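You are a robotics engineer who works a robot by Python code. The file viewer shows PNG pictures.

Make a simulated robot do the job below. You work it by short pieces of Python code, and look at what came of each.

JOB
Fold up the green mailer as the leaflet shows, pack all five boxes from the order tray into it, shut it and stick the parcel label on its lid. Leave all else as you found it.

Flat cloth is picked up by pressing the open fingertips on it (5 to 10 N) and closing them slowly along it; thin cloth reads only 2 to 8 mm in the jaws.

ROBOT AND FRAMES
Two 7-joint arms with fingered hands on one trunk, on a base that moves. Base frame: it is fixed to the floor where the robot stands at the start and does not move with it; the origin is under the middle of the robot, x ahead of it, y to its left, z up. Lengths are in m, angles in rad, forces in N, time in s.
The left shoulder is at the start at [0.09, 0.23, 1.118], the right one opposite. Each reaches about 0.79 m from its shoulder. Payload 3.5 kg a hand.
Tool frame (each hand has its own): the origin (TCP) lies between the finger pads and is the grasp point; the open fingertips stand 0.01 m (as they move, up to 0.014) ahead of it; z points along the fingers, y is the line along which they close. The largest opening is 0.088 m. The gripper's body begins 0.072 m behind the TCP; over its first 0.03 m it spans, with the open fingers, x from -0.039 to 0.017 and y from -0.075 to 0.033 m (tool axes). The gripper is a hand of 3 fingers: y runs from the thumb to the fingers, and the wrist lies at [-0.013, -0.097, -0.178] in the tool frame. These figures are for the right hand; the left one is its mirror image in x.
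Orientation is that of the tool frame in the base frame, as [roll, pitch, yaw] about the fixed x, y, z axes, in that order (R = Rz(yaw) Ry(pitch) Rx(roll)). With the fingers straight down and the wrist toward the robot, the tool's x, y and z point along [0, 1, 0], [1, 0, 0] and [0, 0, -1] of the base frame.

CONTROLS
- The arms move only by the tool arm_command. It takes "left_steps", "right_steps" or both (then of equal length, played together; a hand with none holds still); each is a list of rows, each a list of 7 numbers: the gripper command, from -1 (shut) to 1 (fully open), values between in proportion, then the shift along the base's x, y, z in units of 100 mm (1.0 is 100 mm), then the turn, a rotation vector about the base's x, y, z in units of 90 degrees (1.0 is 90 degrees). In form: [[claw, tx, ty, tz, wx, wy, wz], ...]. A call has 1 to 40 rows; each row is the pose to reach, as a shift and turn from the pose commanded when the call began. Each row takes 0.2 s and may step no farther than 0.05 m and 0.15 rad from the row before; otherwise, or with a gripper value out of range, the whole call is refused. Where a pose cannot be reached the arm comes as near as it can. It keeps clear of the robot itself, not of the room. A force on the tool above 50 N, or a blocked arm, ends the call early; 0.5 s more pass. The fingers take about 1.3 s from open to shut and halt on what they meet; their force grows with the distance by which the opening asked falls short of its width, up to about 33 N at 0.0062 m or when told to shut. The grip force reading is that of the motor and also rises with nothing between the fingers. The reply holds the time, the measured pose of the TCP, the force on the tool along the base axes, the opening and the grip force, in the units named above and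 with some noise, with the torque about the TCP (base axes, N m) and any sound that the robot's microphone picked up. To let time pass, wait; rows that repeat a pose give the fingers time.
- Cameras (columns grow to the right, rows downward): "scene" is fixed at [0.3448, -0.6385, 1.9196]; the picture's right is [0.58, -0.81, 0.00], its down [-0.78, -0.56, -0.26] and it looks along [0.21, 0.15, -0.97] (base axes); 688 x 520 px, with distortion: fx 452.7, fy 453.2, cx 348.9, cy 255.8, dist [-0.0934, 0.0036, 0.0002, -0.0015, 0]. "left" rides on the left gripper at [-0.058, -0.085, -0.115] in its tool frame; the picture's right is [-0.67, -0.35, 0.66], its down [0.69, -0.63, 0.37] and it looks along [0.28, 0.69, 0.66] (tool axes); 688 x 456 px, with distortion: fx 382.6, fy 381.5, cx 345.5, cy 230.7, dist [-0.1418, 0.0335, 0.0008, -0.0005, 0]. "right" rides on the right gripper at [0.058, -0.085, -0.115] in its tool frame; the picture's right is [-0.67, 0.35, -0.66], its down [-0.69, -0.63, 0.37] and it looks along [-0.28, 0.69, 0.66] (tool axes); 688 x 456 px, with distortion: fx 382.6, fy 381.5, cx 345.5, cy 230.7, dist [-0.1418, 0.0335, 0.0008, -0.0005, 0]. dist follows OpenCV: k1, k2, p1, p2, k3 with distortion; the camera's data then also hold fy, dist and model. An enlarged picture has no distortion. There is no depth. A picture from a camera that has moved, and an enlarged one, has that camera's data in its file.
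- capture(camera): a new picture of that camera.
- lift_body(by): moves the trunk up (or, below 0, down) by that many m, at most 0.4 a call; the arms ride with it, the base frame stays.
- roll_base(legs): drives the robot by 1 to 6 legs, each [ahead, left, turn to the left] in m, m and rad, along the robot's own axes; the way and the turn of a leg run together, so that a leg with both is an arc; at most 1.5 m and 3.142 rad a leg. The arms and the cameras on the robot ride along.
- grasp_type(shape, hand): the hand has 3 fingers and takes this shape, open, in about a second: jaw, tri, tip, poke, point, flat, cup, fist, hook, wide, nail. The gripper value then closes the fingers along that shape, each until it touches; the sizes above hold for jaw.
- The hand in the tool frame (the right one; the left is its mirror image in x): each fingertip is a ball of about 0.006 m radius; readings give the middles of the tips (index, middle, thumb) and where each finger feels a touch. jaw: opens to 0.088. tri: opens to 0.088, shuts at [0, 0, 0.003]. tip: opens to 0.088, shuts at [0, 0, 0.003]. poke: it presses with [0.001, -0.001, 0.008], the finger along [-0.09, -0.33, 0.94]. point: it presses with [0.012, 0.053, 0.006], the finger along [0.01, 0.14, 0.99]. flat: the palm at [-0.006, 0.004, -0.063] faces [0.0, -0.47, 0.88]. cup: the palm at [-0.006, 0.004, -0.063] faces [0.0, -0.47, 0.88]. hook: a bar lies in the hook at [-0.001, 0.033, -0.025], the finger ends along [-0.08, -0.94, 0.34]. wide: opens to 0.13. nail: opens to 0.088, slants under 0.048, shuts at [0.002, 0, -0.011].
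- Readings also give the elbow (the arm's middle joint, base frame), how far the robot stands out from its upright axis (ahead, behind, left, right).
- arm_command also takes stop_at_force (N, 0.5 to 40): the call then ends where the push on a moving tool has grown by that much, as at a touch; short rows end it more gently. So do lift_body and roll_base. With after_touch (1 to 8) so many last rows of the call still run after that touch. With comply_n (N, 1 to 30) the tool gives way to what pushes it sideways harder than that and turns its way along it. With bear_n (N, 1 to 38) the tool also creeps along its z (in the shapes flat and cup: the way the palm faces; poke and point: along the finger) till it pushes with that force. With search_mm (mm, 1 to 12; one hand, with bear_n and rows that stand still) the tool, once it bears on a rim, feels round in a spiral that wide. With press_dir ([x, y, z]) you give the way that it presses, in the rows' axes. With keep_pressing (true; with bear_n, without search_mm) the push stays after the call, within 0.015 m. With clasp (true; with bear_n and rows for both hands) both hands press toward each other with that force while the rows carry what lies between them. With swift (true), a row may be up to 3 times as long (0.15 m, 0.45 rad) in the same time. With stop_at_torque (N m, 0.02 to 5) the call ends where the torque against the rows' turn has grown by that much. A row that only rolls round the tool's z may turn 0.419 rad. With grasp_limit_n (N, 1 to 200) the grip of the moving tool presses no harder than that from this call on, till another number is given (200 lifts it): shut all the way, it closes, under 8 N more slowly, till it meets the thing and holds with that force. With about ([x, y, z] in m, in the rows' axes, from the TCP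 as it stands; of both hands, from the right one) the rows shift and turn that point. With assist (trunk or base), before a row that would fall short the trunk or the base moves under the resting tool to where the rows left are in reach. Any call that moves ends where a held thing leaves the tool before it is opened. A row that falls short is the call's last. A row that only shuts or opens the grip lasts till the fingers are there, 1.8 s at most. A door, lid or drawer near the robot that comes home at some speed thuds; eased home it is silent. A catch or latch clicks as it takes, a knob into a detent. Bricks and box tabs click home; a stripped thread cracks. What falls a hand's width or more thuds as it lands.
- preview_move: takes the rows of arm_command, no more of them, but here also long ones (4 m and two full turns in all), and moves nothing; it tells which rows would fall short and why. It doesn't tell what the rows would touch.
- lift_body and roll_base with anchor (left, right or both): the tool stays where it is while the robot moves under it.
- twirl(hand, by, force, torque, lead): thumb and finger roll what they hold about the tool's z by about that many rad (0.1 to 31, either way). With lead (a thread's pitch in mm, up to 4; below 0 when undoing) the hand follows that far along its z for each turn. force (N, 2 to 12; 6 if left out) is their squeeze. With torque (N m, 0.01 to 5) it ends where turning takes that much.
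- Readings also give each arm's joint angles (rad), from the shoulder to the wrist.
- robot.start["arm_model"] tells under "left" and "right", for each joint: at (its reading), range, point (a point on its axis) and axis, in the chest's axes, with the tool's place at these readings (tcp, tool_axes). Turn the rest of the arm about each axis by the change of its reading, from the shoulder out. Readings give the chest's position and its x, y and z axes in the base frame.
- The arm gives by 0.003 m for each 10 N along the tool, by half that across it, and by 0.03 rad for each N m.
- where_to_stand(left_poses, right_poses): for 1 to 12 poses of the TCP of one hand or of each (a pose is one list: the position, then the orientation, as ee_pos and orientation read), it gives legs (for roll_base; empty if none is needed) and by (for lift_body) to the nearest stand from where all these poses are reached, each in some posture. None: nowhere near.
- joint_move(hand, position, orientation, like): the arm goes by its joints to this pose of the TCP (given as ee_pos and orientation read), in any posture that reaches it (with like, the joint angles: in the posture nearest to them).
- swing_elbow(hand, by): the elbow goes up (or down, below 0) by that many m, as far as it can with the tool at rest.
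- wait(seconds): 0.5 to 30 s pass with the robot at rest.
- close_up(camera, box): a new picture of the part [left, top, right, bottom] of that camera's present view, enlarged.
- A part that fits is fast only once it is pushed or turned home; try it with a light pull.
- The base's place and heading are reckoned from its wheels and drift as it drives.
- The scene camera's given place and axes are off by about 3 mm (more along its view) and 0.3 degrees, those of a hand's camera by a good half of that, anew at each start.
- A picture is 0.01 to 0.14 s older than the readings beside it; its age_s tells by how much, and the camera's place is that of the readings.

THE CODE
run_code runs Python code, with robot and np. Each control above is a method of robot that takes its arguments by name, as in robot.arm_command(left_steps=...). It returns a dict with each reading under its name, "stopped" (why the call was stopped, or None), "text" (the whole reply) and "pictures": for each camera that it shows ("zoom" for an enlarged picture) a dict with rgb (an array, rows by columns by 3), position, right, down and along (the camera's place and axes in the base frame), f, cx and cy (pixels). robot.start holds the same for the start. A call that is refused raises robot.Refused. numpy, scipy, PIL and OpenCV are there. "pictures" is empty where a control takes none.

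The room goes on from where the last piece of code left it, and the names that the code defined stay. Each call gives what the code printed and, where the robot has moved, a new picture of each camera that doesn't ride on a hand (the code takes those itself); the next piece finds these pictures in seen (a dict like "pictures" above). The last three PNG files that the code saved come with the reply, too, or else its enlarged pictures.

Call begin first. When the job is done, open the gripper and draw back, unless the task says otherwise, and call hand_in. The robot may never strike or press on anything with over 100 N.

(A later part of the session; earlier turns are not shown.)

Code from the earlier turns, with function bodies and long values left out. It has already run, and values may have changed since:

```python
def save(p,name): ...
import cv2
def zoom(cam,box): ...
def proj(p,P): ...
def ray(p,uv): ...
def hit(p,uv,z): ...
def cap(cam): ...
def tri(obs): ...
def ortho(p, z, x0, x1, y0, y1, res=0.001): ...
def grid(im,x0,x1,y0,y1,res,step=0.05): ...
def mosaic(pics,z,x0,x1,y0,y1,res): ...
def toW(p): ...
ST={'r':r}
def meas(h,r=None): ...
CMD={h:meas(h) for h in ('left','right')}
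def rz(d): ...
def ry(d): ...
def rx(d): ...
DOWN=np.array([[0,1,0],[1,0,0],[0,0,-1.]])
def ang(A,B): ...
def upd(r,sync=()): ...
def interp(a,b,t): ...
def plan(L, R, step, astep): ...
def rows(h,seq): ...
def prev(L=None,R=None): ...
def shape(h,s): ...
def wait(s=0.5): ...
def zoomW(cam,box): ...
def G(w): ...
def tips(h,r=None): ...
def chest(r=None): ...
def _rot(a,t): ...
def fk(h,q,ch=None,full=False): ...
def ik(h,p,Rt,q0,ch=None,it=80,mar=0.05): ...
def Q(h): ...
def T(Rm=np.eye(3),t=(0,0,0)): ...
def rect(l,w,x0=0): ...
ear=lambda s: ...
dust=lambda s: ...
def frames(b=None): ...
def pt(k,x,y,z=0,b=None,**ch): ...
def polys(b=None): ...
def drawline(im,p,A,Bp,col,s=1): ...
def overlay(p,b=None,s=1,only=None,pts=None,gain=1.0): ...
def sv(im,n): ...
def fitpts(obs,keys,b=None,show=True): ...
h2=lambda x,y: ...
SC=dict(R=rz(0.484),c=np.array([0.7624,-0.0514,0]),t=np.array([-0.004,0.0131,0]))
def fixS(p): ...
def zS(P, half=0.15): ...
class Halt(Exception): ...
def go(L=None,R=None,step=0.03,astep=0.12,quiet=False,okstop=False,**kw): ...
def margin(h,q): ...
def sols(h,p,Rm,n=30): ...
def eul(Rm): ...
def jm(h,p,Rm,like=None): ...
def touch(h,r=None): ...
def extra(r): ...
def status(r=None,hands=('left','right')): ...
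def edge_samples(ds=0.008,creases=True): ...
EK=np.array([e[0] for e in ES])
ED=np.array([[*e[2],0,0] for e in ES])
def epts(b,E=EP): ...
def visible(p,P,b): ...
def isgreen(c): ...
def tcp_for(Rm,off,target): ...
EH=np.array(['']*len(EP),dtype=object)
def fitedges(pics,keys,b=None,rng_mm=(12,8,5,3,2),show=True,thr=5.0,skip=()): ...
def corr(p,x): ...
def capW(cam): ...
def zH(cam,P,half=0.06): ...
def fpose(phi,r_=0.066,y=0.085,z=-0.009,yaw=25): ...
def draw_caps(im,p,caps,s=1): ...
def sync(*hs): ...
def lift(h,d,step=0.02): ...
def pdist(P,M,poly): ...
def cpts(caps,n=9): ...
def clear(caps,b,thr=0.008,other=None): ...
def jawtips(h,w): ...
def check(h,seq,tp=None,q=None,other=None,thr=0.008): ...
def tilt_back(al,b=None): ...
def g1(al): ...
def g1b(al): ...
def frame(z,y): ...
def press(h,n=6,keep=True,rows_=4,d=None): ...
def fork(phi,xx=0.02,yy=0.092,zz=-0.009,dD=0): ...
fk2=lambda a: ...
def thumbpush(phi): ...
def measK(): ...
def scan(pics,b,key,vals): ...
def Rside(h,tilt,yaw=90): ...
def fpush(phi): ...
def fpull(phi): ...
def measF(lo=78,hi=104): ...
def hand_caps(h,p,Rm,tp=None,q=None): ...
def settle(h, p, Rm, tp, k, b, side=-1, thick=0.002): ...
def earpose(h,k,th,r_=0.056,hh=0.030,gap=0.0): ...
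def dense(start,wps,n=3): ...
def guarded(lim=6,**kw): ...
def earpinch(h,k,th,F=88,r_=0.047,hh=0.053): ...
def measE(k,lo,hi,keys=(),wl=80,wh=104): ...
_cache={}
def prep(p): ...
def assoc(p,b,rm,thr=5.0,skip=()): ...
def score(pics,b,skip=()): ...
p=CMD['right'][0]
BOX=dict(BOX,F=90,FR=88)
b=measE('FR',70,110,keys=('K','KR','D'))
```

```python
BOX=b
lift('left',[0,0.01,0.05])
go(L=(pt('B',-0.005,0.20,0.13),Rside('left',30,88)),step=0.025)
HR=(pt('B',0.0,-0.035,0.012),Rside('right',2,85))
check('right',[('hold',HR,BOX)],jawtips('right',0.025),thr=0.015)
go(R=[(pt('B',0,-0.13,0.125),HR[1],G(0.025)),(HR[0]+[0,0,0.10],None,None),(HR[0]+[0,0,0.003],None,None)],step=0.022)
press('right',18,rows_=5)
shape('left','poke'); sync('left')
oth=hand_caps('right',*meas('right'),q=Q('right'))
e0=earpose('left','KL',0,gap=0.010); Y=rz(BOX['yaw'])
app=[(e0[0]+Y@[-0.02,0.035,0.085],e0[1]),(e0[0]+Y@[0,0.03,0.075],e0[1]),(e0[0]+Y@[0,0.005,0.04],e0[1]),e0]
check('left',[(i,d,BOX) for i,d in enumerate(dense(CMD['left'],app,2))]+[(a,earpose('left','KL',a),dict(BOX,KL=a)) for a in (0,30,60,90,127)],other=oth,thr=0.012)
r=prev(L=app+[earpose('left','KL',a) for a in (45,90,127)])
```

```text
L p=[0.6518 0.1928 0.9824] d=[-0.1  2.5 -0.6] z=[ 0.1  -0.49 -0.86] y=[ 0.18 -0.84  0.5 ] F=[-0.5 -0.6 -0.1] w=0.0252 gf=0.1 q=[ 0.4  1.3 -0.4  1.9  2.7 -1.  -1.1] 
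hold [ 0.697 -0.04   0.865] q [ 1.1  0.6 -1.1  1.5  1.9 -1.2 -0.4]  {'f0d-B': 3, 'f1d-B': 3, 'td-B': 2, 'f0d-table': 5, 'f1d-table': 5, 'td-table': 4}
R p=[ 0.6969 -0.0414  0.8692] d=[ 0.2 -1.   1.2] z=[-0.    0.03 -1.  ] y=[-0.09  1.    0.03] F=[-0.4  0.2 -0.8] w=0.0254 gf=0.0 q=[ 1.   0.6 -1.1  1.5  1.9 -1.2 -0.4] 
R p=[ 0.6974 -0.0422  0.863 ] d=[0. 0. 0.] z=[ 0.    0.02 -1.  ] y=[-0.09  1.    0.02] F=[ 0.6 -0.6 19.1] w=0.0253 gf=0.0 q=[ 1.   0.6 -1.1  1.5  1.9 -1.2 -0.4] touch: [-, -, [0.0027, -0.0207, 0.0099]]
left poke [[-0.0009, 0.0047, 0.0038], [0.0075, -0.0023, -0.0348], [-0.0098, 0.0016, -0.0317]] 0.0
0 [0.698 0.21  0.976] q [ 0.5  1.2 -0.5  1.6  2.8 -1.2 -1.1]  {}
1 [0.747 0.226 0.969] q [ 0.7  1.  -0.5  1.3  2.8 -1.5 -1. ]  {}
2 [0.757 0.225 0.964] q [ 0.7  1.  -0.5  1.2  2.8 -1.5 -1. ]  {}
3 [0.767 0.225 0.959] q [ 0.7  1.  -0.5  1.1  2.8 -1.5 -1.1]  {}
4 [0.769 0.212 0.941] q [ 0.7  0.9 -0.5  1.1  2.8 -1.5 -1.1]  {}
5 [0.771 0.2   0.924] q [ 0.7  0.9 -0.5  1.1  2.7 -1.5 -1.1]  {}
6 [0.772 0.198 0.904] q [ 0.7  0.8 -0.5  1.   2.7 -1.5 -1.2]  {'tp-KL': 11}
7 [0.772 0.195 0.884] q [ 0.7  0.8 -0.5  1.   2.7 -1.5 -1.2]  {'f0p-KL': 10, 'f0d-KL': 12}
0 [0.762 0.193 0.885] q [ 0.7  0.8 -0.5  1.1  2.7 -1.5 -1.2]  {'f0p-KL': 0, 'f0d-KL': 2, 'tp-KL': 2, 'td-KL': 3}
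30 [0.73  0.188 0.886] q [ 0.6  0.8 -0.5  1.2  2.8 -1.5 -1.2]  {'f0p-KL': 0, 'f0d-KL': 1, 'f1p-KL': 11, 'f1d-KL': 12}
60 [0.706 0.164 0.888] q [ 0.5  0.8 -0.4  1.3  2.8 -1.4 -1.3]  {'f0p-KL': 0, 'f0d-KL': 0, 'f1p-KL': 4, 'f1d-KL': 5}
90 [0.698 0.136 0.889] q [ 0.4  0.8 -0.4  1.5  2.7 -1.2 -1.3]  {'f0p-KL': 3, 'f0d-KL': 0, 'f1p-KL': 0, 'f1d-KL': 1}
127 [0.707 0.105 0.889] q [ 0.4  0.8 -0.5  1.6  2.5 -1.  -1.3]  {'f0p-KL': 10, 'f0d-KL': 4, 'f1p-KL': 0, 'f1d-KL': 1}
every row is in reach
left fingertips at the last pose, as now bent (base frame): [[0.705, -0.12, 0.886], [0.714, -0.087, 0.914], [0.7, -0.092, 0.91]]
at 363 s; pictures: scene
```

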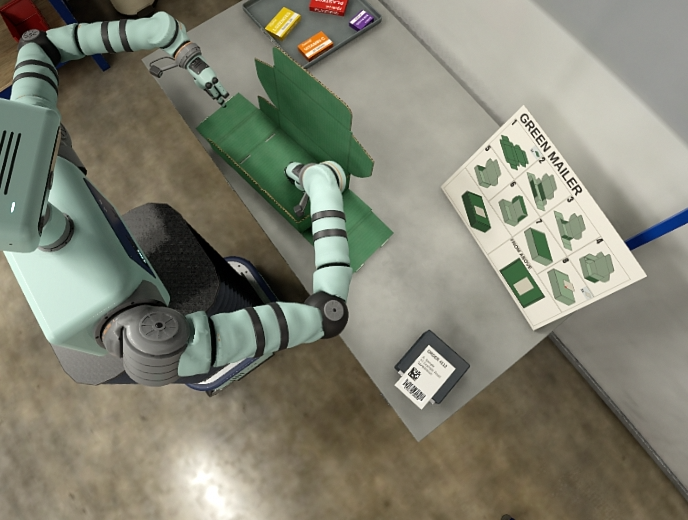

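```python
go(L=app,step=0.02); sync('left')
guarded(5,L=[earpose('left','KL',a) for a in range(0,61,6)],step=0.009)
guarded(5,L=[earpose('left','KL',a) for a in list(range(66,127,6))+[129]],step=0.009); wait(1.0)
measE('KL',105,135)
go(L=[earpose('left','KL',a) for a in range(122,65,-8)],step=0.012); wait(0.5)
b=measE('KL',66,105)
```

```text
L p=[0.7756 0.1934 0.8828] d=[ 3.4 -1.8 -1.1] z=[ 0.1  -0.58 -0.81] y=[ 0.13 -0.8   0.59] F=[0.1 0.  0.4] w=0.0 gf=0.0 q=[ 0.7  0.7 -0.2  1.   2.5 -1.7 -1.1] 
L p=[0.7055 0.1652 0.8875] d=[-0.6  1.4 -0.5] z=[ 0.09 -0.7  -0.71] y=[ 0.1  -0.7   0.71] F=[ 0.4  0.6 -0.5] w=0.0 gf=0.0 q=[ 0.4  0.6 -0.2  1.3  2.6 -1.6 -1. ] touch: [[-0.0035, 0.0032, 0.0077], -, -]
L p=[0.7059 0.1024 0.8889] d=[-1.7 -0.7  0.4] z=[ 0.22 -0.67 -0.71] y=[ 0.23 -0.67  0.71] F=[-0.9  0.6  0.9] w=0.0 gf=0.1 q=[ 0.3  0.5 -0.1  1.6  2.2 -1.2 -1. ] touch: [-, [0.013, 0.0314, -0.0205], -]
{'u': 0.6906, 'v': -0.0082, 'yaw': 10.0, 'K': 87.2, 'KL': 125.0} n 480 med mm 0.58
L p=[0.7009 0.1591 0.8887] d=[-2.4  0.8  0.5] z=[ 0.11 -0.7  -0.7 ] y=[ 0.11 -0.7   0.71] F=[-0.5  0.6  0. ] w=0.0 gf=0.1 q=[ 0.4  0.6 -0.1  1.4  2.5 -1.6 -1. ] 
{'u': 0.6906, 'v': -0.0078, 'yaw': 9.9, 'K': 85.4, 'KL': 86.9} n 533 med mm 0.72
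at 378 s; pictures: scene, a.png, b.png, c.png
```

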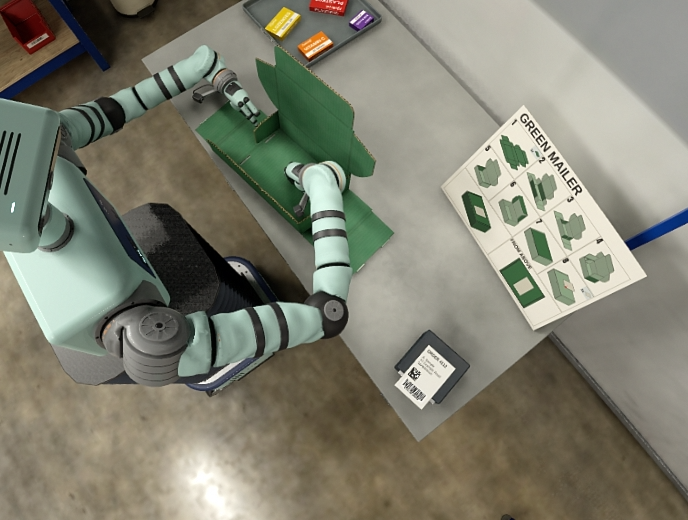

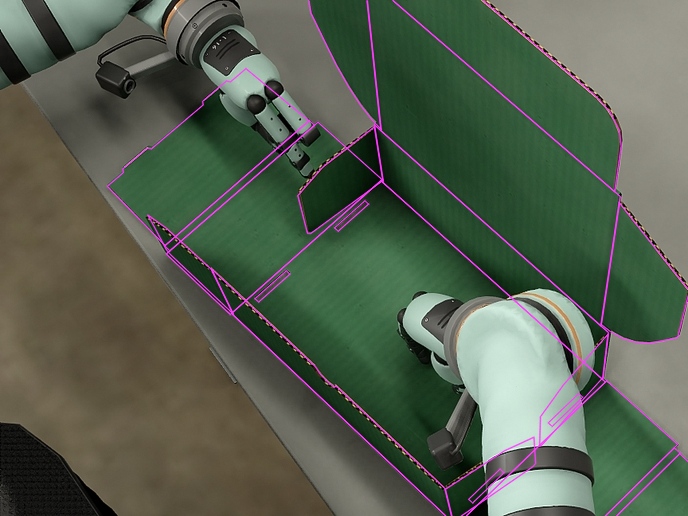

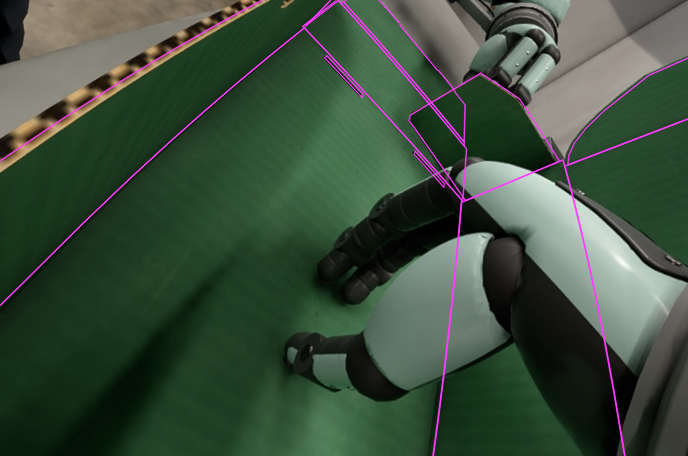

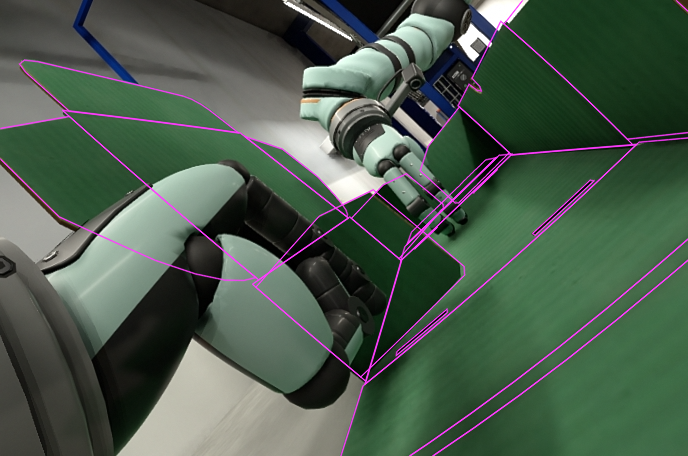

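```python
BOX=b; Y=rz(BOX['yaw'])
e0=earpose('left','FL',0,gap=0.012); c=CMD['left']
app=[(c[0]+Y@[-0.01,0.05,0.03],c[1]),(pt('B',-0.01,0.24,0.11),Rside('left',45,80)),(e0[0]+Y@[0,0.02,0.075],e0[1]),e0]
oth=hand_caps('right',*meas('right'),q=Q('right'))
check('left',[(i,d,BOX) for i,d in enumerate(dense(c,app,2))]+[(a,earpose('left','FL',a),dict(BOX,FL=a)) for a in (0,30,60,90,127)],other=oth,thr=0.010)
r=prev(L=app+[earpose('left','FL',a) for a in (45,90,127)])
if 'every row' in r['text']:
    go(L=app,step=0.022)
    guarded(4,L=[earpose('left','FL',a) for a in range(0,43,6)],step=0.009); wait(0.5)
    b=measE('FL',0,60)
```

```text
0 [0.694 0.182 0.903] q [ 0.4  0.7 -0.1  1.4  2.6 -1.6 -1. ]  {}
1 [0.685 0.206 0.918] q [ 0.3  0.7 -0.1  1.4  2.7 -1.7 -1. ]  {}
2 [0.662 0.216 0.941] q [ 0.2  0.8  0.   1.6  2.6 -1.5 -0.9]  {}
3 [0.639 0.227 0.963] q [ 0.1  0.8  0.1  1.8  2.6 -1.4 -0.9]  {}
4 [0.594 0.201 0.962] q [-0.2  0.7  0.2  2.1  2.3 -1.1 -0.9]  {}
5 [0.548 0.176 0.961] q [-0.4  0.6  0.2  2.4  2.  -0.9 -0.8]  {}
6 [0.55  0.166 0.924] q [-0.4  0.6  0.1  2.3  2.  -0.9 -1. ]  {}
7 [0.551 0.156 0.886] q [-0.4  0.5  0.   2.2  2.  -0.9 -1.1]  {'f1p-FL': 10}
0 [0.563 0.158 0.886] q [-0.4  0.5  0.   2.2  2.  -0.9 -1.1]  {'f0d-FL': 6, 'f1p-FL': 0, 'f1d-FL': 1}
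30 [0.599 0.161 0.885] q [-0.2  0.6  0.   2.   2.2 -1.1 -1.1]  {'f0p-FL': 5, 'f0d-FL': 0, 'f1p-FL': 0, 'f1d-FL': 1}
60 [0.626 0.148 0.884] q [ 0.   0.6 -0.1  1.8  2.3 -1.2 -1.1]  {'f0p-FL': 4, 'f0d-FL': 0, 'f1p-FL': 2, 'f1d-FL': 3}
90 [0.643 0.124 0.884] q [ 0.2  0.6 -0.2  1.7  2.4 -1.4 -1.1]  {'f0p-FL': 2, 'f0d-FL': 0, 'f1p-FL': 3, 'f1d-FL': 4}
127 [0.643 0.087 0.884] q [ 0.4  0.6 -0.3  1.5  2.5 -1.5 -1. ]  {'f0p-FL': 0, 'f0d-FL': 0, 'f1p-FL': 6, 'f1d-FL': 7}
every row is in reach
left fingertips at the last pose, as now bent (base frame): [[0.636, -0.112, 0.882], [0.655, -0.086, 0.909], [0.643, -0.085, 0.906]]
L p=[0.5504 0.1564 0.8857] d=[-1.1  0.3 -0.5] z=[ 0.45 -0.54 -0.71] y=[ 0.45 -0.54  0.71] F=[-0.9 -0.5 -0.6] w=0.0 gf=0.1 q=[-0.4  0.5  0.1  2.2  2.  -1.  -1.1] 
L p=[0.6091 0.16   0.8856] d=[-1.1  2.1  1.3] z=[ 0.31 -0.64 -0.7 ] y=[ 0.31 -0.63  0.71] F=[-0.8  1.4  2.2] w=0.0 gf=0.1 q=[-0.1  0.6  0.   1.9  2.3 -1.2 -1.1] touch: [-, [0.0099, 0.0273, -0.0193], -]
{'u': 0.6903, 'v': -0.008, 'yaw': 9.8, 'F': 92.3, 'FL': 41.8} n 506 med mm 0.6
at 386 s; pictures: scene, a.png, b.png, c.png
```

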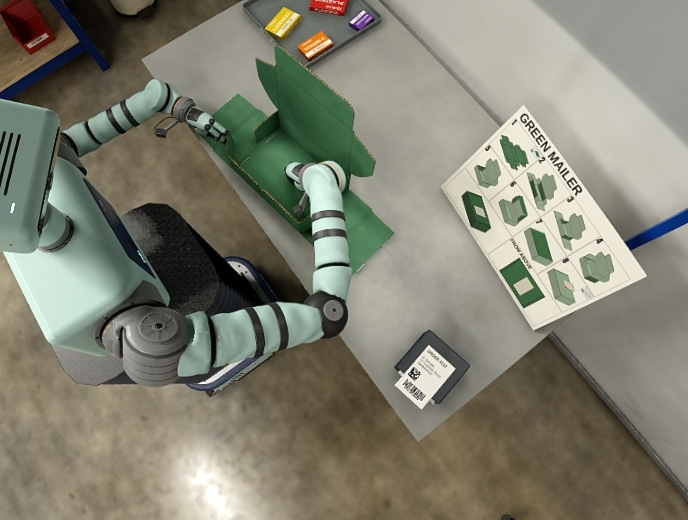

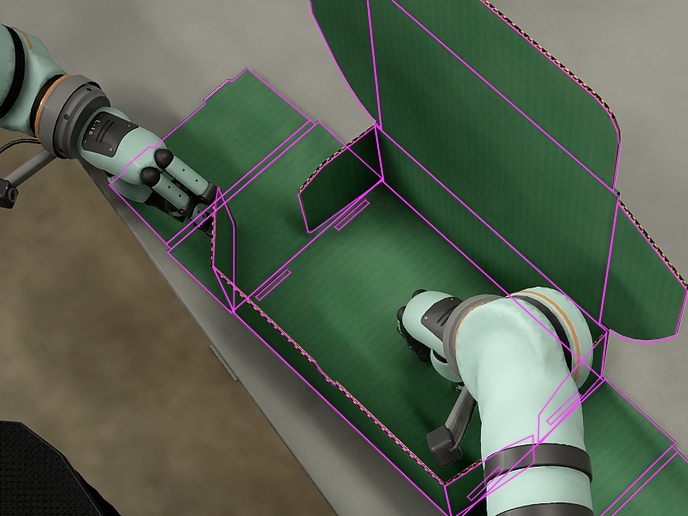

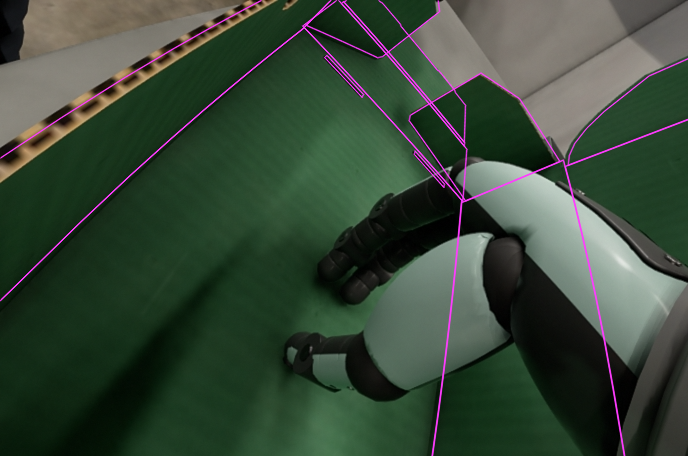

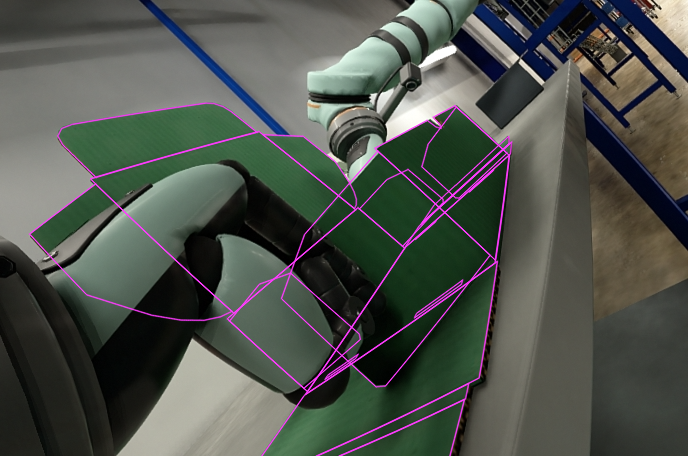

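```python
guarded(4,L=[earpose('left','FL',a) for a in list(range(48,127,6))],step=0.009); wait(1.0)
measE('FL',105,135)
go(L=[earpose('left','FL',a) for a in range(120,63,-8)],step=0.012); wait(0.5)
b=measE('FL',66,105,keys=('K','KL','KR','FR','D'))
```

```text
L p=[0.6426 0.0893 0.883 ] d=[-1.1  1.1 -0.7] z=[-0.03 -0.71 -0.71] y=[-0.02 -0.71  0.71] F=[-0.1  0.8 -0.4] w=0.0 gf=0.0 q=[ 0.3  0.6 -0.3  1.6  2.5 -1.5 -1. ] touch: [[-0.0038, 0.0075, 0.0098], -, -]
{'u': 0.6903, 'v': -0.0077, 'yaw': 9.8, 'F': 92.4, 'FL': 128.0} n 414 med mm 0.72
L p=[0.6273 0.1458 0.8833] d=[-1.4  0.3 -0.5] z=[ 0.23 -0.67 -0.71] y=[ 0.23 -0.67  0.7 ] F=[-0.1 -1.   0.6] w=0.0 gf=0.1 q=[ 0.   0.6 -0.1  1.8  2.3 -1.3 -1. ] 
{'u': 0.6901, 'v': -0.0077, 'yaw': 9.8, 'F': 92.4, 'FL': 93.3, 'K': 85.1, 'KL': 86.5, 'KR': 84.1, 'FR': 83.0, 'D': -1.6} n 506 med mm 0.63
at 394 s; pictures: scene, a.png, b.png, c.png
```

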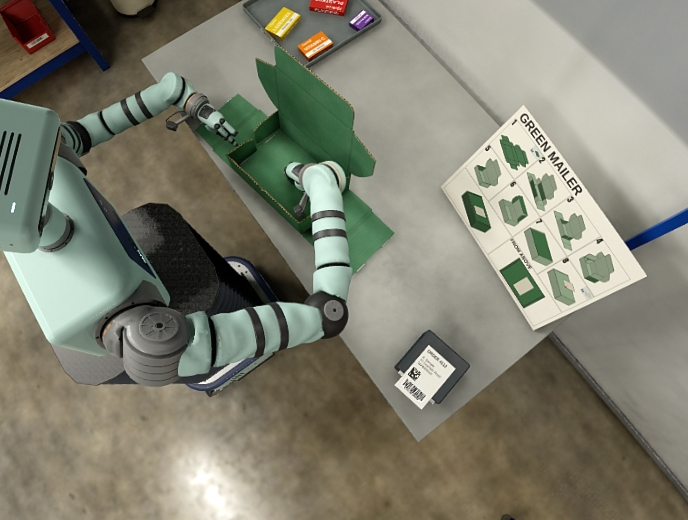

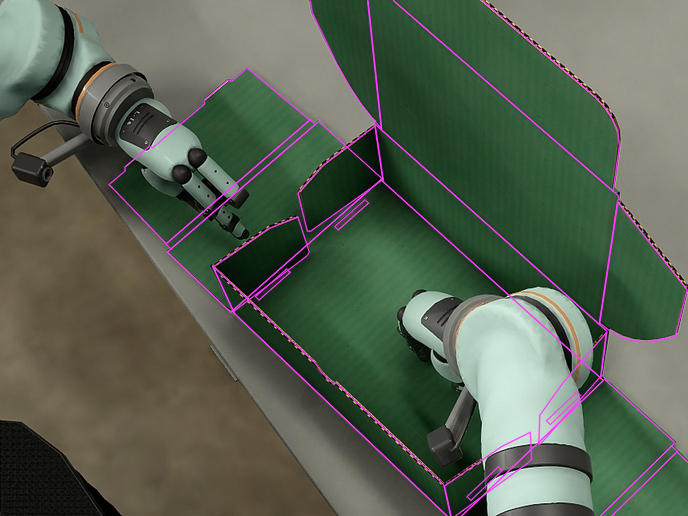

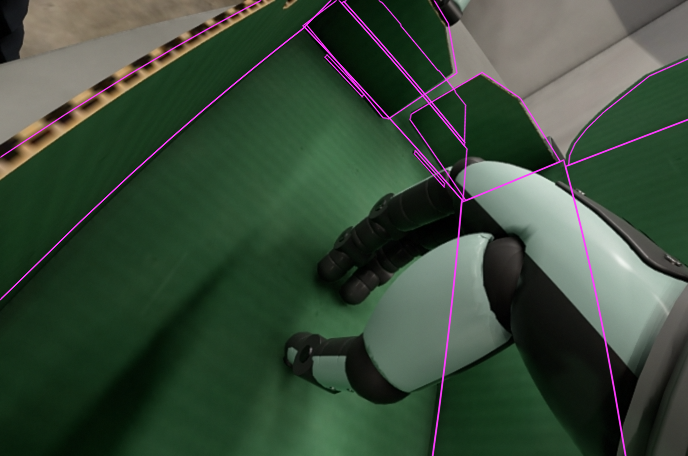

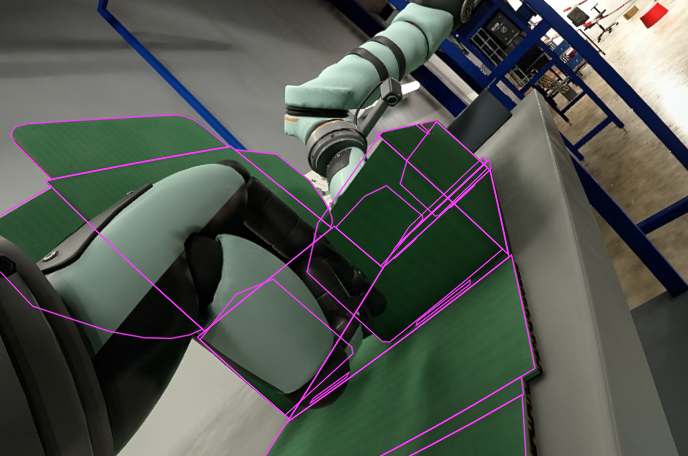

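```python
BOX=b; Y=rz(BOX['yaw']); c=CMD['left']
go(L=[(c[0]+Y@[0,0.04,0.03],None),(pt('B',-0.02,0.22,0.16),Rside('left',20,70))],step=0.025)
r=upd(robot.swing_elbow(hand='left',by=0.12)); sync('left')
shape('left','jaw')
lift('right',0.105)
go(R=([0.66,-0.13,1.0],rz(75)@DOWN))
r=upd(robot.roll_base(legs=[[-0.09,0,0]]),sync=('left','right')); print(r['robot x, y, heading'])
go(L=([0.58,0.14,1.02],rz(-35)@DOWN,G(0.03)),R=([0.60,-0.17,1.02],rz(45)@DOWN)); sync()
cl=capW('left');cr=capW('right'); s1=zS([0.70,0,0.92],0.40)
bs=fitedges([s1],['u','v','yaw'],rng_mm=(5,3,2)); bh=fitedges([cl,cr],['u','v','yaw'],rng_mm=(8,5,3,2))
sv(overlay(cl,bh,s=1),'a.png'); sv(overlay(cr,bh,s=1),'b.png'); status()
```

```text
L p=[0.6319 0.2057 1.0129] d=[-1.3  0.1 -0.1] z=[ 0.17 -0.29 -0.94] y=[ 0.47 -0.81  0.34] F=[-1.  -0.3  0.3] w=0.0 gf=0.0 q=[ 0.1  1.2  0.   2.2  2.1 -1.1 -0.3] 
left jaw [[-0.0038, 0.0487, 0.0026], [0.009, 0.0442, 0.0032], [-0.0002, -0.0465, 0.0023]] 0.0766
R p=[ 0.6609 -0.1275  0.9995] d=[ 0.9  2.5 -0.5] z=[ 0. -0. -1.] y=[ 0.26  0.96 -0.  ] F=[ 0.9 -0.5  1.2] w=0.0229 gf=0.1 q=[ 1.2  1.1 -1.   2.1  1.8 -1.2  0.2] 
[0.1301, -0.0923, -0.298]
L p=[0.5804 0.1403 1.0188] d=[ 0.4  0.3 -1.2] z=[-0. -0. -1.] y=[ 0.82 -0.57  0.  ] F=[ 0.1 -0.6  0.3] w=0.0272 gf=0.1 q=[ 1.1  1.4 -0.9  2.3  1.5 -1.2  1. ] 
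R p=[ 0.6004 -0.171   1.0176] d=[ 0.4 -1.  -2.4] z=[-0.  0. -1.] y=[ 0.71  0.71 -0.  ] F=[-0.4  0.1  0.2] w=0.0229 gf=0.0 q=[ 1.2  1.2 -1.   2.2  1.6 -1.2  0.9] 
{'u': 0.6908, 'v': -0.007, 'yaw': 9.9} n 378 med mm 0.54
{'u': 0.6893, 'v': -0.0064, 'yaw': 10.0} n 437 med mm 1.07
L p=[0.5803 0.1404 1.0189] d=[0. 0. 0.] z=[-0. -0. -1.] y=[ 0.82 -0.57 -0.  ] F=[ 0.5 -0.3 -1.2] w=0.0272 gf=0.1 q=[ 1.1  1.4 -0.9  2.3  1.6 -1.2  1. ] 
R p=[ 0.6005 -0.1712  1.0174] d=[0. 0. 0.] z=[-0.  0. -1.] y=[ 0.71  0.71 -0.  ] F=[ 0.3 -0.2 -0.3] w=0.0229 gf=0.1 q=[ 1.2  1.2 -1.   2.2  1.6 -1.2  0.9]
at 406 s; pictures: scene, a.png, b.png
```

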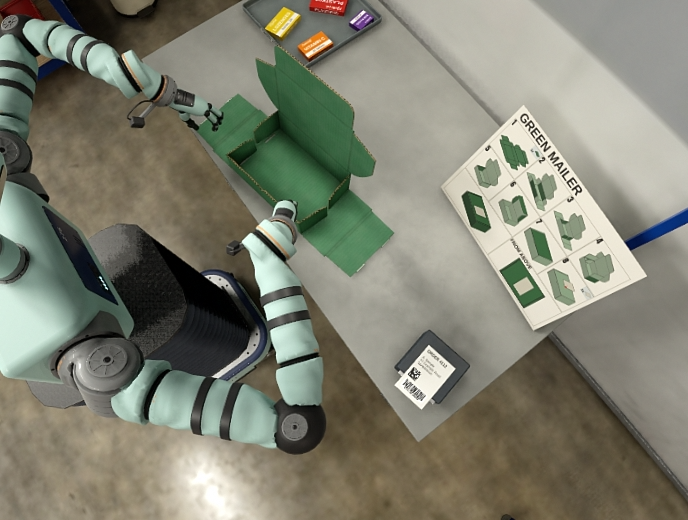

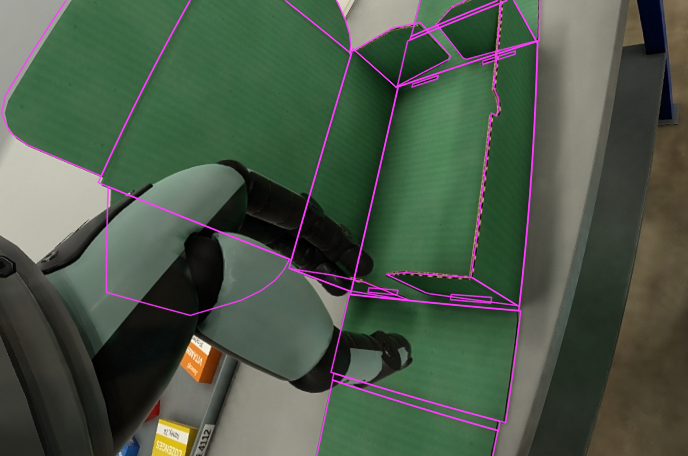

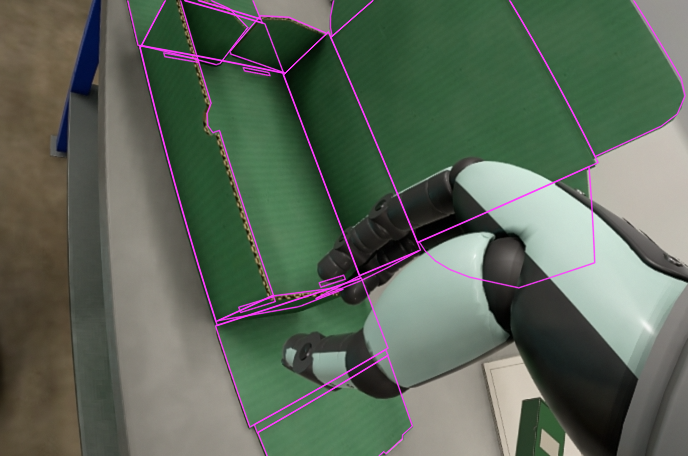

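```python
SC['t']=SC['t']+np.array([-0.001,0.0004,0]); BOX=bh
def wallpinch(F,b=None,y=0.045,r_=0.060):
    b=dict(b or BOX,F=F); M=frames(b)['F']; Rm=frame(-M[:3,0],M[:3,2]); return (pt('F',r_,y,-0.001,b=b)-Rm[:,2]*0.002,Rm)
HL=(pt('B',0.0,0.045,0.012),Rside('left',2,88))
ql=check('left',[('hold',HL,BOX)],jawtips('left',0.025),thr=0.015)
oth=hand_caps('left',*HL,jawtips('left',0.025),ql)
check('right',[(a,wallpinch(a),dict(BOX,F=a)) for a in (92,75,58)],jawtips('right',0.03),other=oth,thr=0.012)
w0=wallpinch(92)
go(L=[(HL[0]+[0,0,0.10],HL[1],G(0.025)),(HL[0]+[0,0,0.003],None)],R=[(w0[0]+[0,0,0.06],w0[1],G(0.03)),w0],step=0.022)
press('left',18,rows_=5)
prev(R=[wallpinch(a) for a in (75,58)])
go(R=(None,None,-1),grasp_limit_n=15)
guarded(7,R=[wallpinch(a) for a in range(88,57,-5)],step=0.007); wait(1.0); status(hands=('right',))
guarded(7,R=[wallpinch(a) for a in range(63,84,5)],step=0.007)
go(R=(None,None,G(0.04)),grasp_limit_n=200); wait(2)
b=measE('FR',76,92,keys=('FL',),wl=72)
```

```text
hold [0.681 0.038 0.865] q [ 1.   0.7 -1.   1.4  1.9 -1.1 -0.4]  {'f0d-B': 3, 'f1d-B': 3, 'td-B': 2, 'f0d-table': 5, 'f1d-table': 5, 'td-table': 4}
92 [ 0.616 -0.065  0.915] q [ 1.2  0.6 -1.3  1.9  1.2 -1.7  1.9]  {}
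75 [ 0.598 -0.068  0.913] q [ 1.1  0.7 -1.4  2.1  0.8 -1.8  2.1]  {}
58 [ 0.582 -0.071  0.905] q [ 1.   0.6 -1.5  2.2  0.3 -1.9  2.3]  {}
L p=[0.6812 0.036  0.8674] d=[-0.3 -1.9 -0.6] z=[ 0.01 -0.03 -1.  ] y=[ 0.21 -0.98  0.04] F=[-0.2  0.5 -1.1] w=0.0236 gf=0.1 q=[ 1.   0.7 -0.9  1.4  1.9 -1.1 -0.4] 
R p=[ 0.615  -0.0649  0.9148] d=[-1.   0.2 -0.2] z=[-0.04 -0.01 -1.  ] y=[ 0.98  0.18 -0.04] F=[-0.3 -0.2 -0.2] w=0.0268 gf=0.1 q=[ 1.3  0.7 -1.3  2.   1.2 -1.7  2. ] 
L p=[0.6802 0.0361 0.8621] d=[0. 0. 0.] z=[ 0.01 -0.03 -1.  ] y=[ 0.21 -0.98  0.03] F=[-1.2  3.  17.2] w=0.0252 gf=0.0 q=[ 1.   0.7 -0.9  1.4  1.8 -1.1 -0.4] touch: [-, -, [-0.0032, -0.0219, 0.01]]
every row is in reach
right fingertips at the last pose, as now bent (base frame): [[0.552, -0.241, 0.914], [0.55, -0.256, 0.914], [0.516, -0.241, 0.892]]
R p=[ 0.6132 -0.0642  0.9158] d=[-2.8  0.9  0.8] z=[-0.03 -0.01 -1.  ] y=[ 0.98  0.18 -0.03] F=[ 2.  -0.9 -0.6] w=0.0001 gf=15.4 q=[ 1.3  0.7 -1.3  2.   1.2 -1.7  2. ] touch: [[0.0072, 0.0022, 0.0035], [-0.0088, 0.002, 0.0027], [-0.0001, -0.001, 0.0017]]
R p=[ 0.5808 -0.0702  0.9063] d=[-0.8  1.   1.3] z=[ 0.52  0.09 -0.85] y=[0.83 0.15 0.53] F=[ 3.2 -0.8  0.5] w=0.0001 gf=15.3 q=[ 1.1  0.6 -1.5  2.2  0.4 -2.   2.3] touch: [[0.0048, 0.0033, 0.0029], [-0.0077, 0.0033, 0.003], [0.0008, 0.0003, 0.002]]
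R p=[ 0.5806 -0.0704  0.9061] d=[-1.1  0.8  1.1] z=[ 0.52  0.09 -0.85] y=[0.83 0.15 0.53] F=[ 1.7  0.8 -0.2] w=0.0001 gf=15.1 q=[ 1.1  0.6 -1.5  2.2  0.4 -2.   2.3] touch: [[0.0041, 0.003, 0.0027], [-0.0078, 0.0026, 0.0025], [-0.0006, 0.0001, 0.0016]]
R p=[ 0.6058 -0.0655  0.9161] d=[-0.6  1.3  1.7] z=[ 0.12  0.02 -0.99] y=[0.98 0.17 0.12] F=[-0.  -0.2  1. ] w=0.0 gf=15.3 q=[ 1.2  0.7 -1.4  2.1  1.  -1.7  2.1] touch: [[0.0058, 0.0016, 0.0037], [-0.0087, 0.0014, 0.0022], [0.0008, -0.0013, 0.0014]]
R p=[ 0.6057 -0.0653  0.9163] d=[-0.7  1.5  1.9] z=[ 0.12  0.02 -0.99] y=[0.98 0.17 0.12] F=[ 0.3  0.3 -0.6] w=0.0378 gf=0.0 q=[ 1.2  0.7 -1.4  2.1  1.  -1.7  2.1] 
{'u': 0.6891, 'v': -0.0077, 'yaw': 9.4, 'F': 82.0, 'FR': 81.4, 'FL': 90.9} n 427 med mm 0.89
at 421 s; pictures: scene, a.png, b.png, c.png
```

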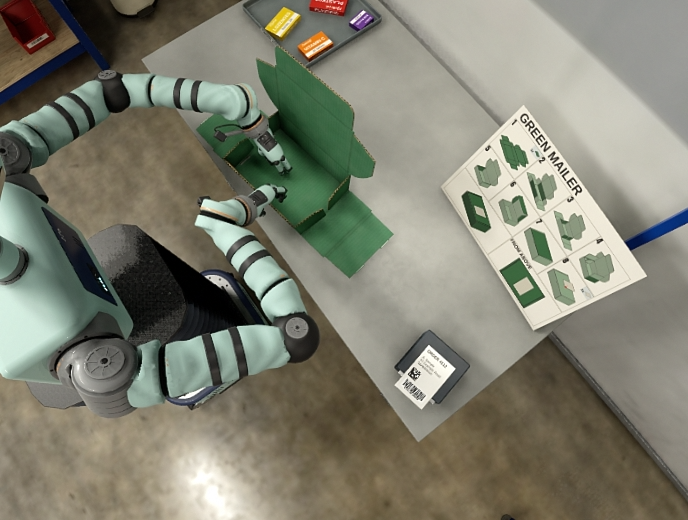

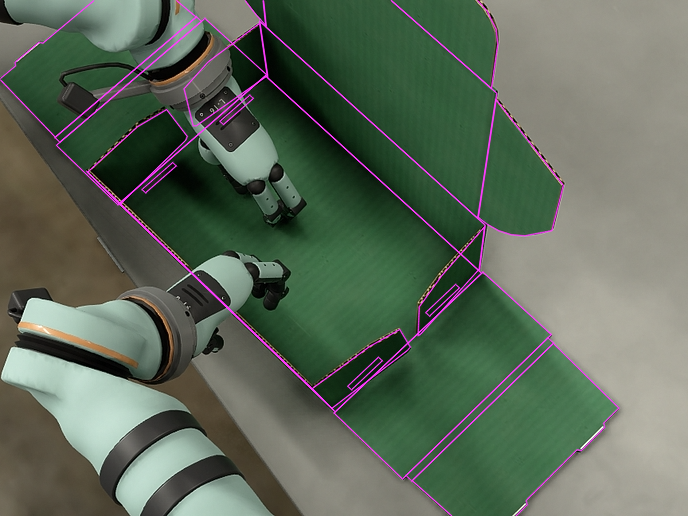

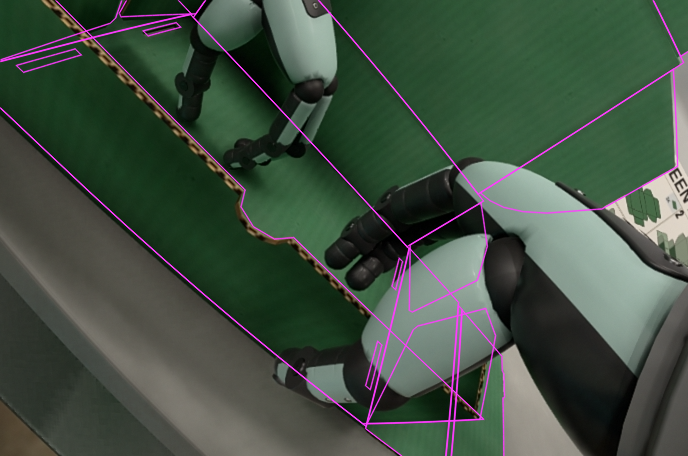

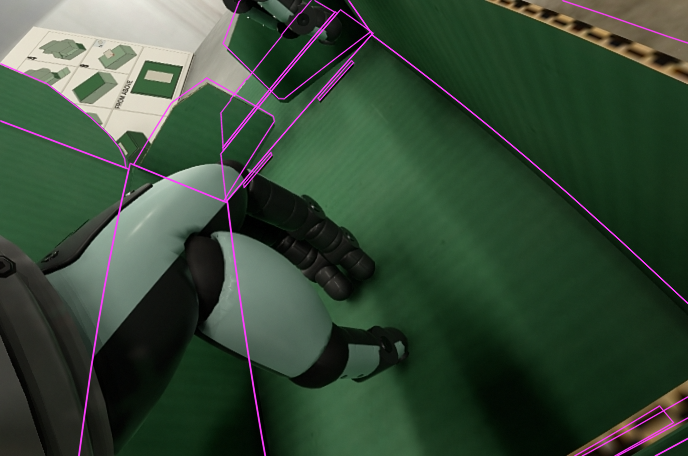

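```python
BOX=b
go(R=wallpinch(82),step=0.005,quiet=True)
go(R=(None,None,-1),grasp_limit_n=20)
guarded(7,R=[wallpinch(a) for a in (85,88,90)],step=0.004)
lift('left',0.11)
go(L=([0.56,0.20,1.02],rz(-70)@DOWN))
tgt=dict(BOX,u=0.598,v=-0.01,yaw=0)
def between(b0,b1,t): return {k:b0[k]+(b1[k]-b0[k])*t for k in b0}
seq=[wallpinch(90,between(BOX,tgt,t)) for t in np.linspace(0.1,1,10)]
r=prev(R=seq)
if 'every row' in r['text']:
    go(R=seq,step=0.011); wait(0.5)
    cl=capW('left');cr=capW('right'); s1=zS([0.63,0,0.92],0.40)
    b=fitedges([s1,cl,cr],['u','v','yaw','F','K'],dict(tgt,F=89),rng_mm=(12,8,5,3,2)); sv(overlay(s1,b,s=1.5),'a.png')
```

```text
R p=[ 0.6032 -0.066   0.9144] d=[-1.3  1.4  0.1] z=[ 0.13  0.02 -0.99] y=[0.98 0.16 0.13] F=[ 0.2 -1.7 -0.8] w=0.0 gf=20.1 q=[ 1.2  0.7 -1.4  2.1  1.  -1.8  2.1] touch: [[0.0072, 0.0007, 0.0038], [-0.0094, 0.0009, 0.0036], [0.0, -0.0007, 0.0026]]
R p=[ 0.6117 -0.0652  0.9152] d=[-1.3  0.7  0.2] z=[-0. -0. -1.] y=[ 0.99  0.17 -0.  ] F=[-0.  -0.9 -0.4] w=0.0 gf=19.9 q=[ 1.3  0.7 -1.3  2.   1.2 -1.7  2. ] touch: [[0.0061, 0.0015, 0.0043], [-0.0104, 0.0013, 0.0032], [-0.0002, -0.0025, 0.0017]]
L p=[0.5594 0.1995 1.0205] d=[-0.6 -0.5  0.5] z=[ 0. -0. -1.] y=[ 0.35 -0.94  0.  ] F=[-0.3 -0.4 -0.1] w=0.0265 gf=0.1 q=[ 0.8  1.5 -0.7  2.1  2.2 -1.2 -0.2] 
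every row is in reach
right fingertips at the last pose, as now bent (base frame): [[0.477, -0.202, 0.912], [0.473, -0.218, 0.913], [0.466, -0.205, 0.914]]
R p=[ 0.5122 -0.053   0.9165] d=[-1.2  2.   1.5] z=[ 0.   -0.01 -1.  ] y=[ 1. -0.  0.] F=[0.6 0.1 0.1] w=0.0 gf=20.1 q=[ 1.3  0.5 -1.5  2.2  1.4 -2.2  2.7] touch: [[0.0061, 0.0011, 0.0036], [-0.0102, 0.0013, 0.003], [0.0, -0.0018, 0.0022]]
{'u': 0.5971, 'v': -0.0084, 'yaw': 0.5, 'F': 87.8, 'K': 84.5} n 773 med mm 0.59
at 432 s; pictures: scene, a.png
```

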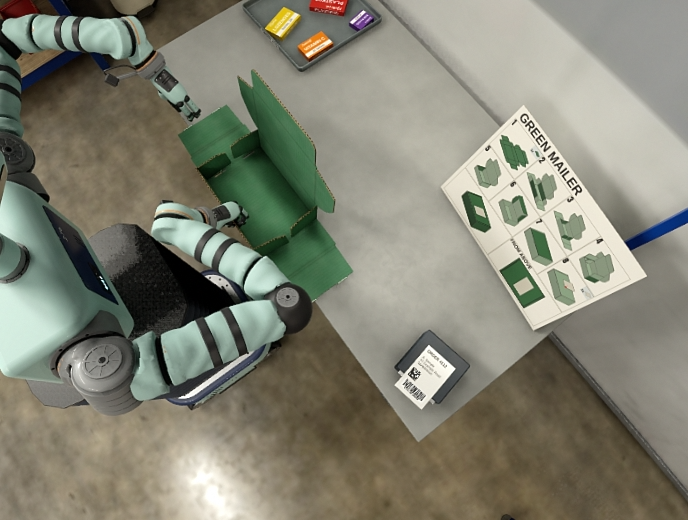

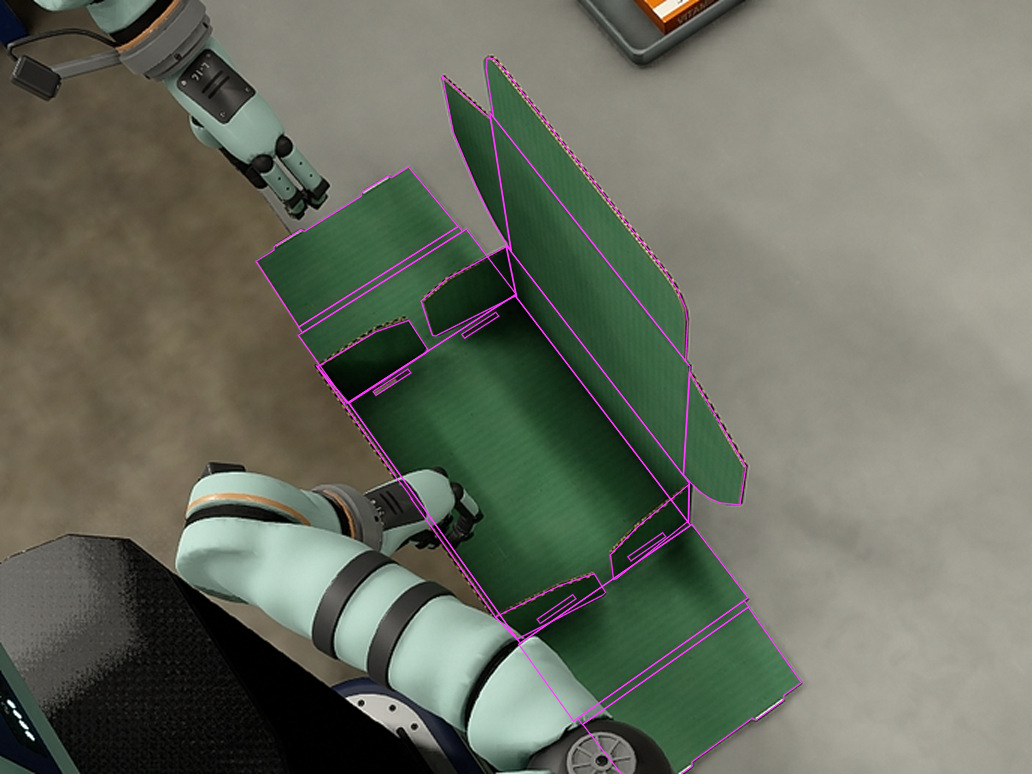

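```python
BOX=dict(b,F=87)
HL=(pt('B',0.018,0.045,0.012),Rside('left',2,88))
go(L=[(HL[0]+[0,0,0.11],HL[1],G(0.025)),(HL[0]+[0,0,0.003],None)],step=0.022); press('left',20,rows_=5)
go(R=(None,None,G(0.035)),grasp_limit_n=200); lift('right',0.07)
go(R=([0.54,-0.24,0.99],Rside('right',15,70)))
shape('right','nail'); go(R=(None,None,G(0.046))); NAIL={'right':np.array(ST['r']['right_fingertips'])}; NAIL['left']=NAIL['right']*[-1,1,1]; print(NAIL['right'])
def sideb(sd,S,psi,b=None,split=0.5): return dict(b or BOX,**{'S'+sd:S,'T'+sd:psi*split,'I'+sd:psi*(1-split)})
def hook(h,S,psi=0,x=None,z=-0.009):
    sd=h[0].upper(); s=-1 if h=='right' else 1; a=S+psi
    x=np.interp(a,[0,25,60],[0.066,0.066,0.060]) if x is None else x
    y=np.interp(a,[40,130],[0.065,0.048])
    t=np.interp(a,[0,90,140,210],[35,5,-10,-18]); Rm=Rside(h,t,88)
    return (tcp_for(Rm,NAIL[h][2],pt('I'+sd,x,s*y,z,b=sideb(sd,S,psi))),Rm)
oth=hand_caps('left',*meas('left'),q=Q('left'))
seq=[('a',hook('right',0,0,0.097,0.04),BOX),('b',hook('right',0,0,0.097,-0.012),BOX),('c',hook('right',0,0,None,-0.012),BOX)]+[((S,p_),hook('right',S,p_),sideb('R',S,p_)) for S,p_ in ((20,8),(45,10),(70,10),(90,10),(90,45),(90,80),(90,100),(90,120))]
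check('right',seq,other=oth,thr=0.010)
for S,p_ in((90,80),(90,100),(90,120),(90,150)): print(clear(oth,sideb('R',S,p_),0.012))
r=prev(R=[s[1] for s in seq])
```

```text
L p=[0.6141 0.0351 0.8677] d=[-0.6 -1.7 -0.3] z=[-0.   -0.03 -1.  ] y=[ 0.04 -1.    0.03] F=[-0.2 -0.5  0.2] w=0.0265 gf=0.1 q=[ 0.9  0.8 -0.9  1.6  1.9 -1.2 -0.4] 
L p=[0.6157 0.0361 0.8637] d=[0. 0. 0.] z=[-0.   -0.02 -1.  ] y=[ 0.04 -1.    0.02] F=[ 0.2  2.7 21.3] w=0.0262 gf=0.2 q=[ 0.9  0.8 -0.9  1.6  1.9 -1.2 -0.4] touch: [-, -, [-0.0026, -0.0218, 0.0108]]
R p=[ 0.5131 -0.0539  0.918 ] d=[-0.3  1.1  3. ] z=[ 0.   -0.01 -1.  ] y=[ 1. -0.  0.] F=[-0.5  0.2  1. ] w=0.0349 gf=0.1 q=[ 1.3  0.5 -1.4  2.2  1.4 -2.2  2.7] 
R p=[ 0.5392 -0.2406  0.9904] d=[-0.8 -0.6  0.4] z=[ 0.08  0.24 -0.97] y=[0.32 0.91 0.25] F=[0.5 0.5 0.4] w=0.0349 gf=0.1 q=[ 0.6  1.5 -0.6  2.2  2.1 -0.8 -0.4] 
right nail [[0.0001, 0.049, 0.0015], [-0.0078, -0.0027, -0.0371], [-0.0007, -0.05, 0.0009]] 0.0771
R p=[ 0.5392 -0.2403  0.9905] d=[-0.8 -0.3  0.5] z=[ 0.08  0.24 -0.97] y=[0.32 0.91 0.25] F=[ 0.6  0.7 -0.5] w=0.0457 gf=0.1 q=[ 0.6  1.5 -0.6  2.2  2.1 -0.8 -0.4] 
[[-0.0005  0.0291 -0.0097]
 [-0.0077 -0.0031 -0.04  ]
 [ 0.0016 -0.0303 -0.0103]]
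a [ 0.537 -0.289  0.902] q [ 0.3  1.1 -0.5  1.7  2.8 -1.3 -1.3]  {}
b [ 0.537 -0.289  0.85 ] q [ 0.3  1.  -0.5  1.5  2.8 -1.4 -1.3]  {'fore-printer': 6}
c [ 0.537 -0.258  0.85 ] q [ 0.3  1.  -0.5  1.6  2.7 -1.3 -1.3]  {'tp-IR': 2, 'td-IR': 3}
(20, 8) [ 0.537 -0.248  0.909] q [ 0.4  1.2 -0.6  1.8  2.5 -1.1 -1.1]  {'tp-IR': 4, 'td-IR': 0}
(45, 10) [ 0.539 -0.208  0.956] q [ 0.7  1.2 -0.7  2.   2.3 -1.  -0.7]  {'tp-IR': 4, 'td-IR': 0}
(70, 10) [ 0.543 -0.155  0.984] q [ 1.   1.2 -0.9  2.1  2.1 -1.1 -0.3]  {'tp-IR': 8, 'td-IR': 0}
(90, 10) [ 0.547 -0.106  0.989] q [ 1.2  1.  -1.   2.1  1.9 -1.1 -0. ]  {'td-IR': 0}
(90, 45) [ 0.552 -0.072  0.971] q [ 1.3  0.8 -1.2  2.   1.9 -1.3  0.2]  {'td-IR': 0}
(90, 80) [ 0.552 -0.05   0.938] q [ 1.4  0.7 -1.3  1.9  1.8 -1.3  0.2]  {'td-IR': 0}
(90, 100) [ 0.552 -0.047  0.915] q [ 1.3  0.7 -1.3  1.8  1.8 -1.3  0.3]  {'tp-IR': 9, 'td-IR': 0}
(90, 120) [ 0.552 -0.051  0.893] q [ 1.3  0.6 -1.3  1.8  1.7 -1.3  0.2]  {'tp-IR': 3, 'td-IR': 0}
{'f0d-B': 1, 'f1d-B': 2, 'td-B': 1, 'f0d-table': 3, 'f1d-table': 4, 'td-table': 3}
{'f0d-B': 1, 'f1d-B': 2, 'td-B': 1, 'f0d-table': 3, 'f1d-table': 4, 'td-table': 3}
{'f0d-B': 1, 'f1d-B': 2, 'td-B': 1, 'f0d-table': 3, 'f1d-table': 4, 'td-table': 3}
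{'f0d-B': 1, 'f1d-B': 2, 'td-B': 1, 'f0d-table': 3, 'f1d-table': 4, 'td-table': 3}
every row is in reach
right fingertips at the last pose, as now bent (base frame): [[0.52, -0.188, 0.893], [0.52, -0.21, 0.932], [0.501, -0.24, 0.913]]
at 447 s; pictures: scene
```

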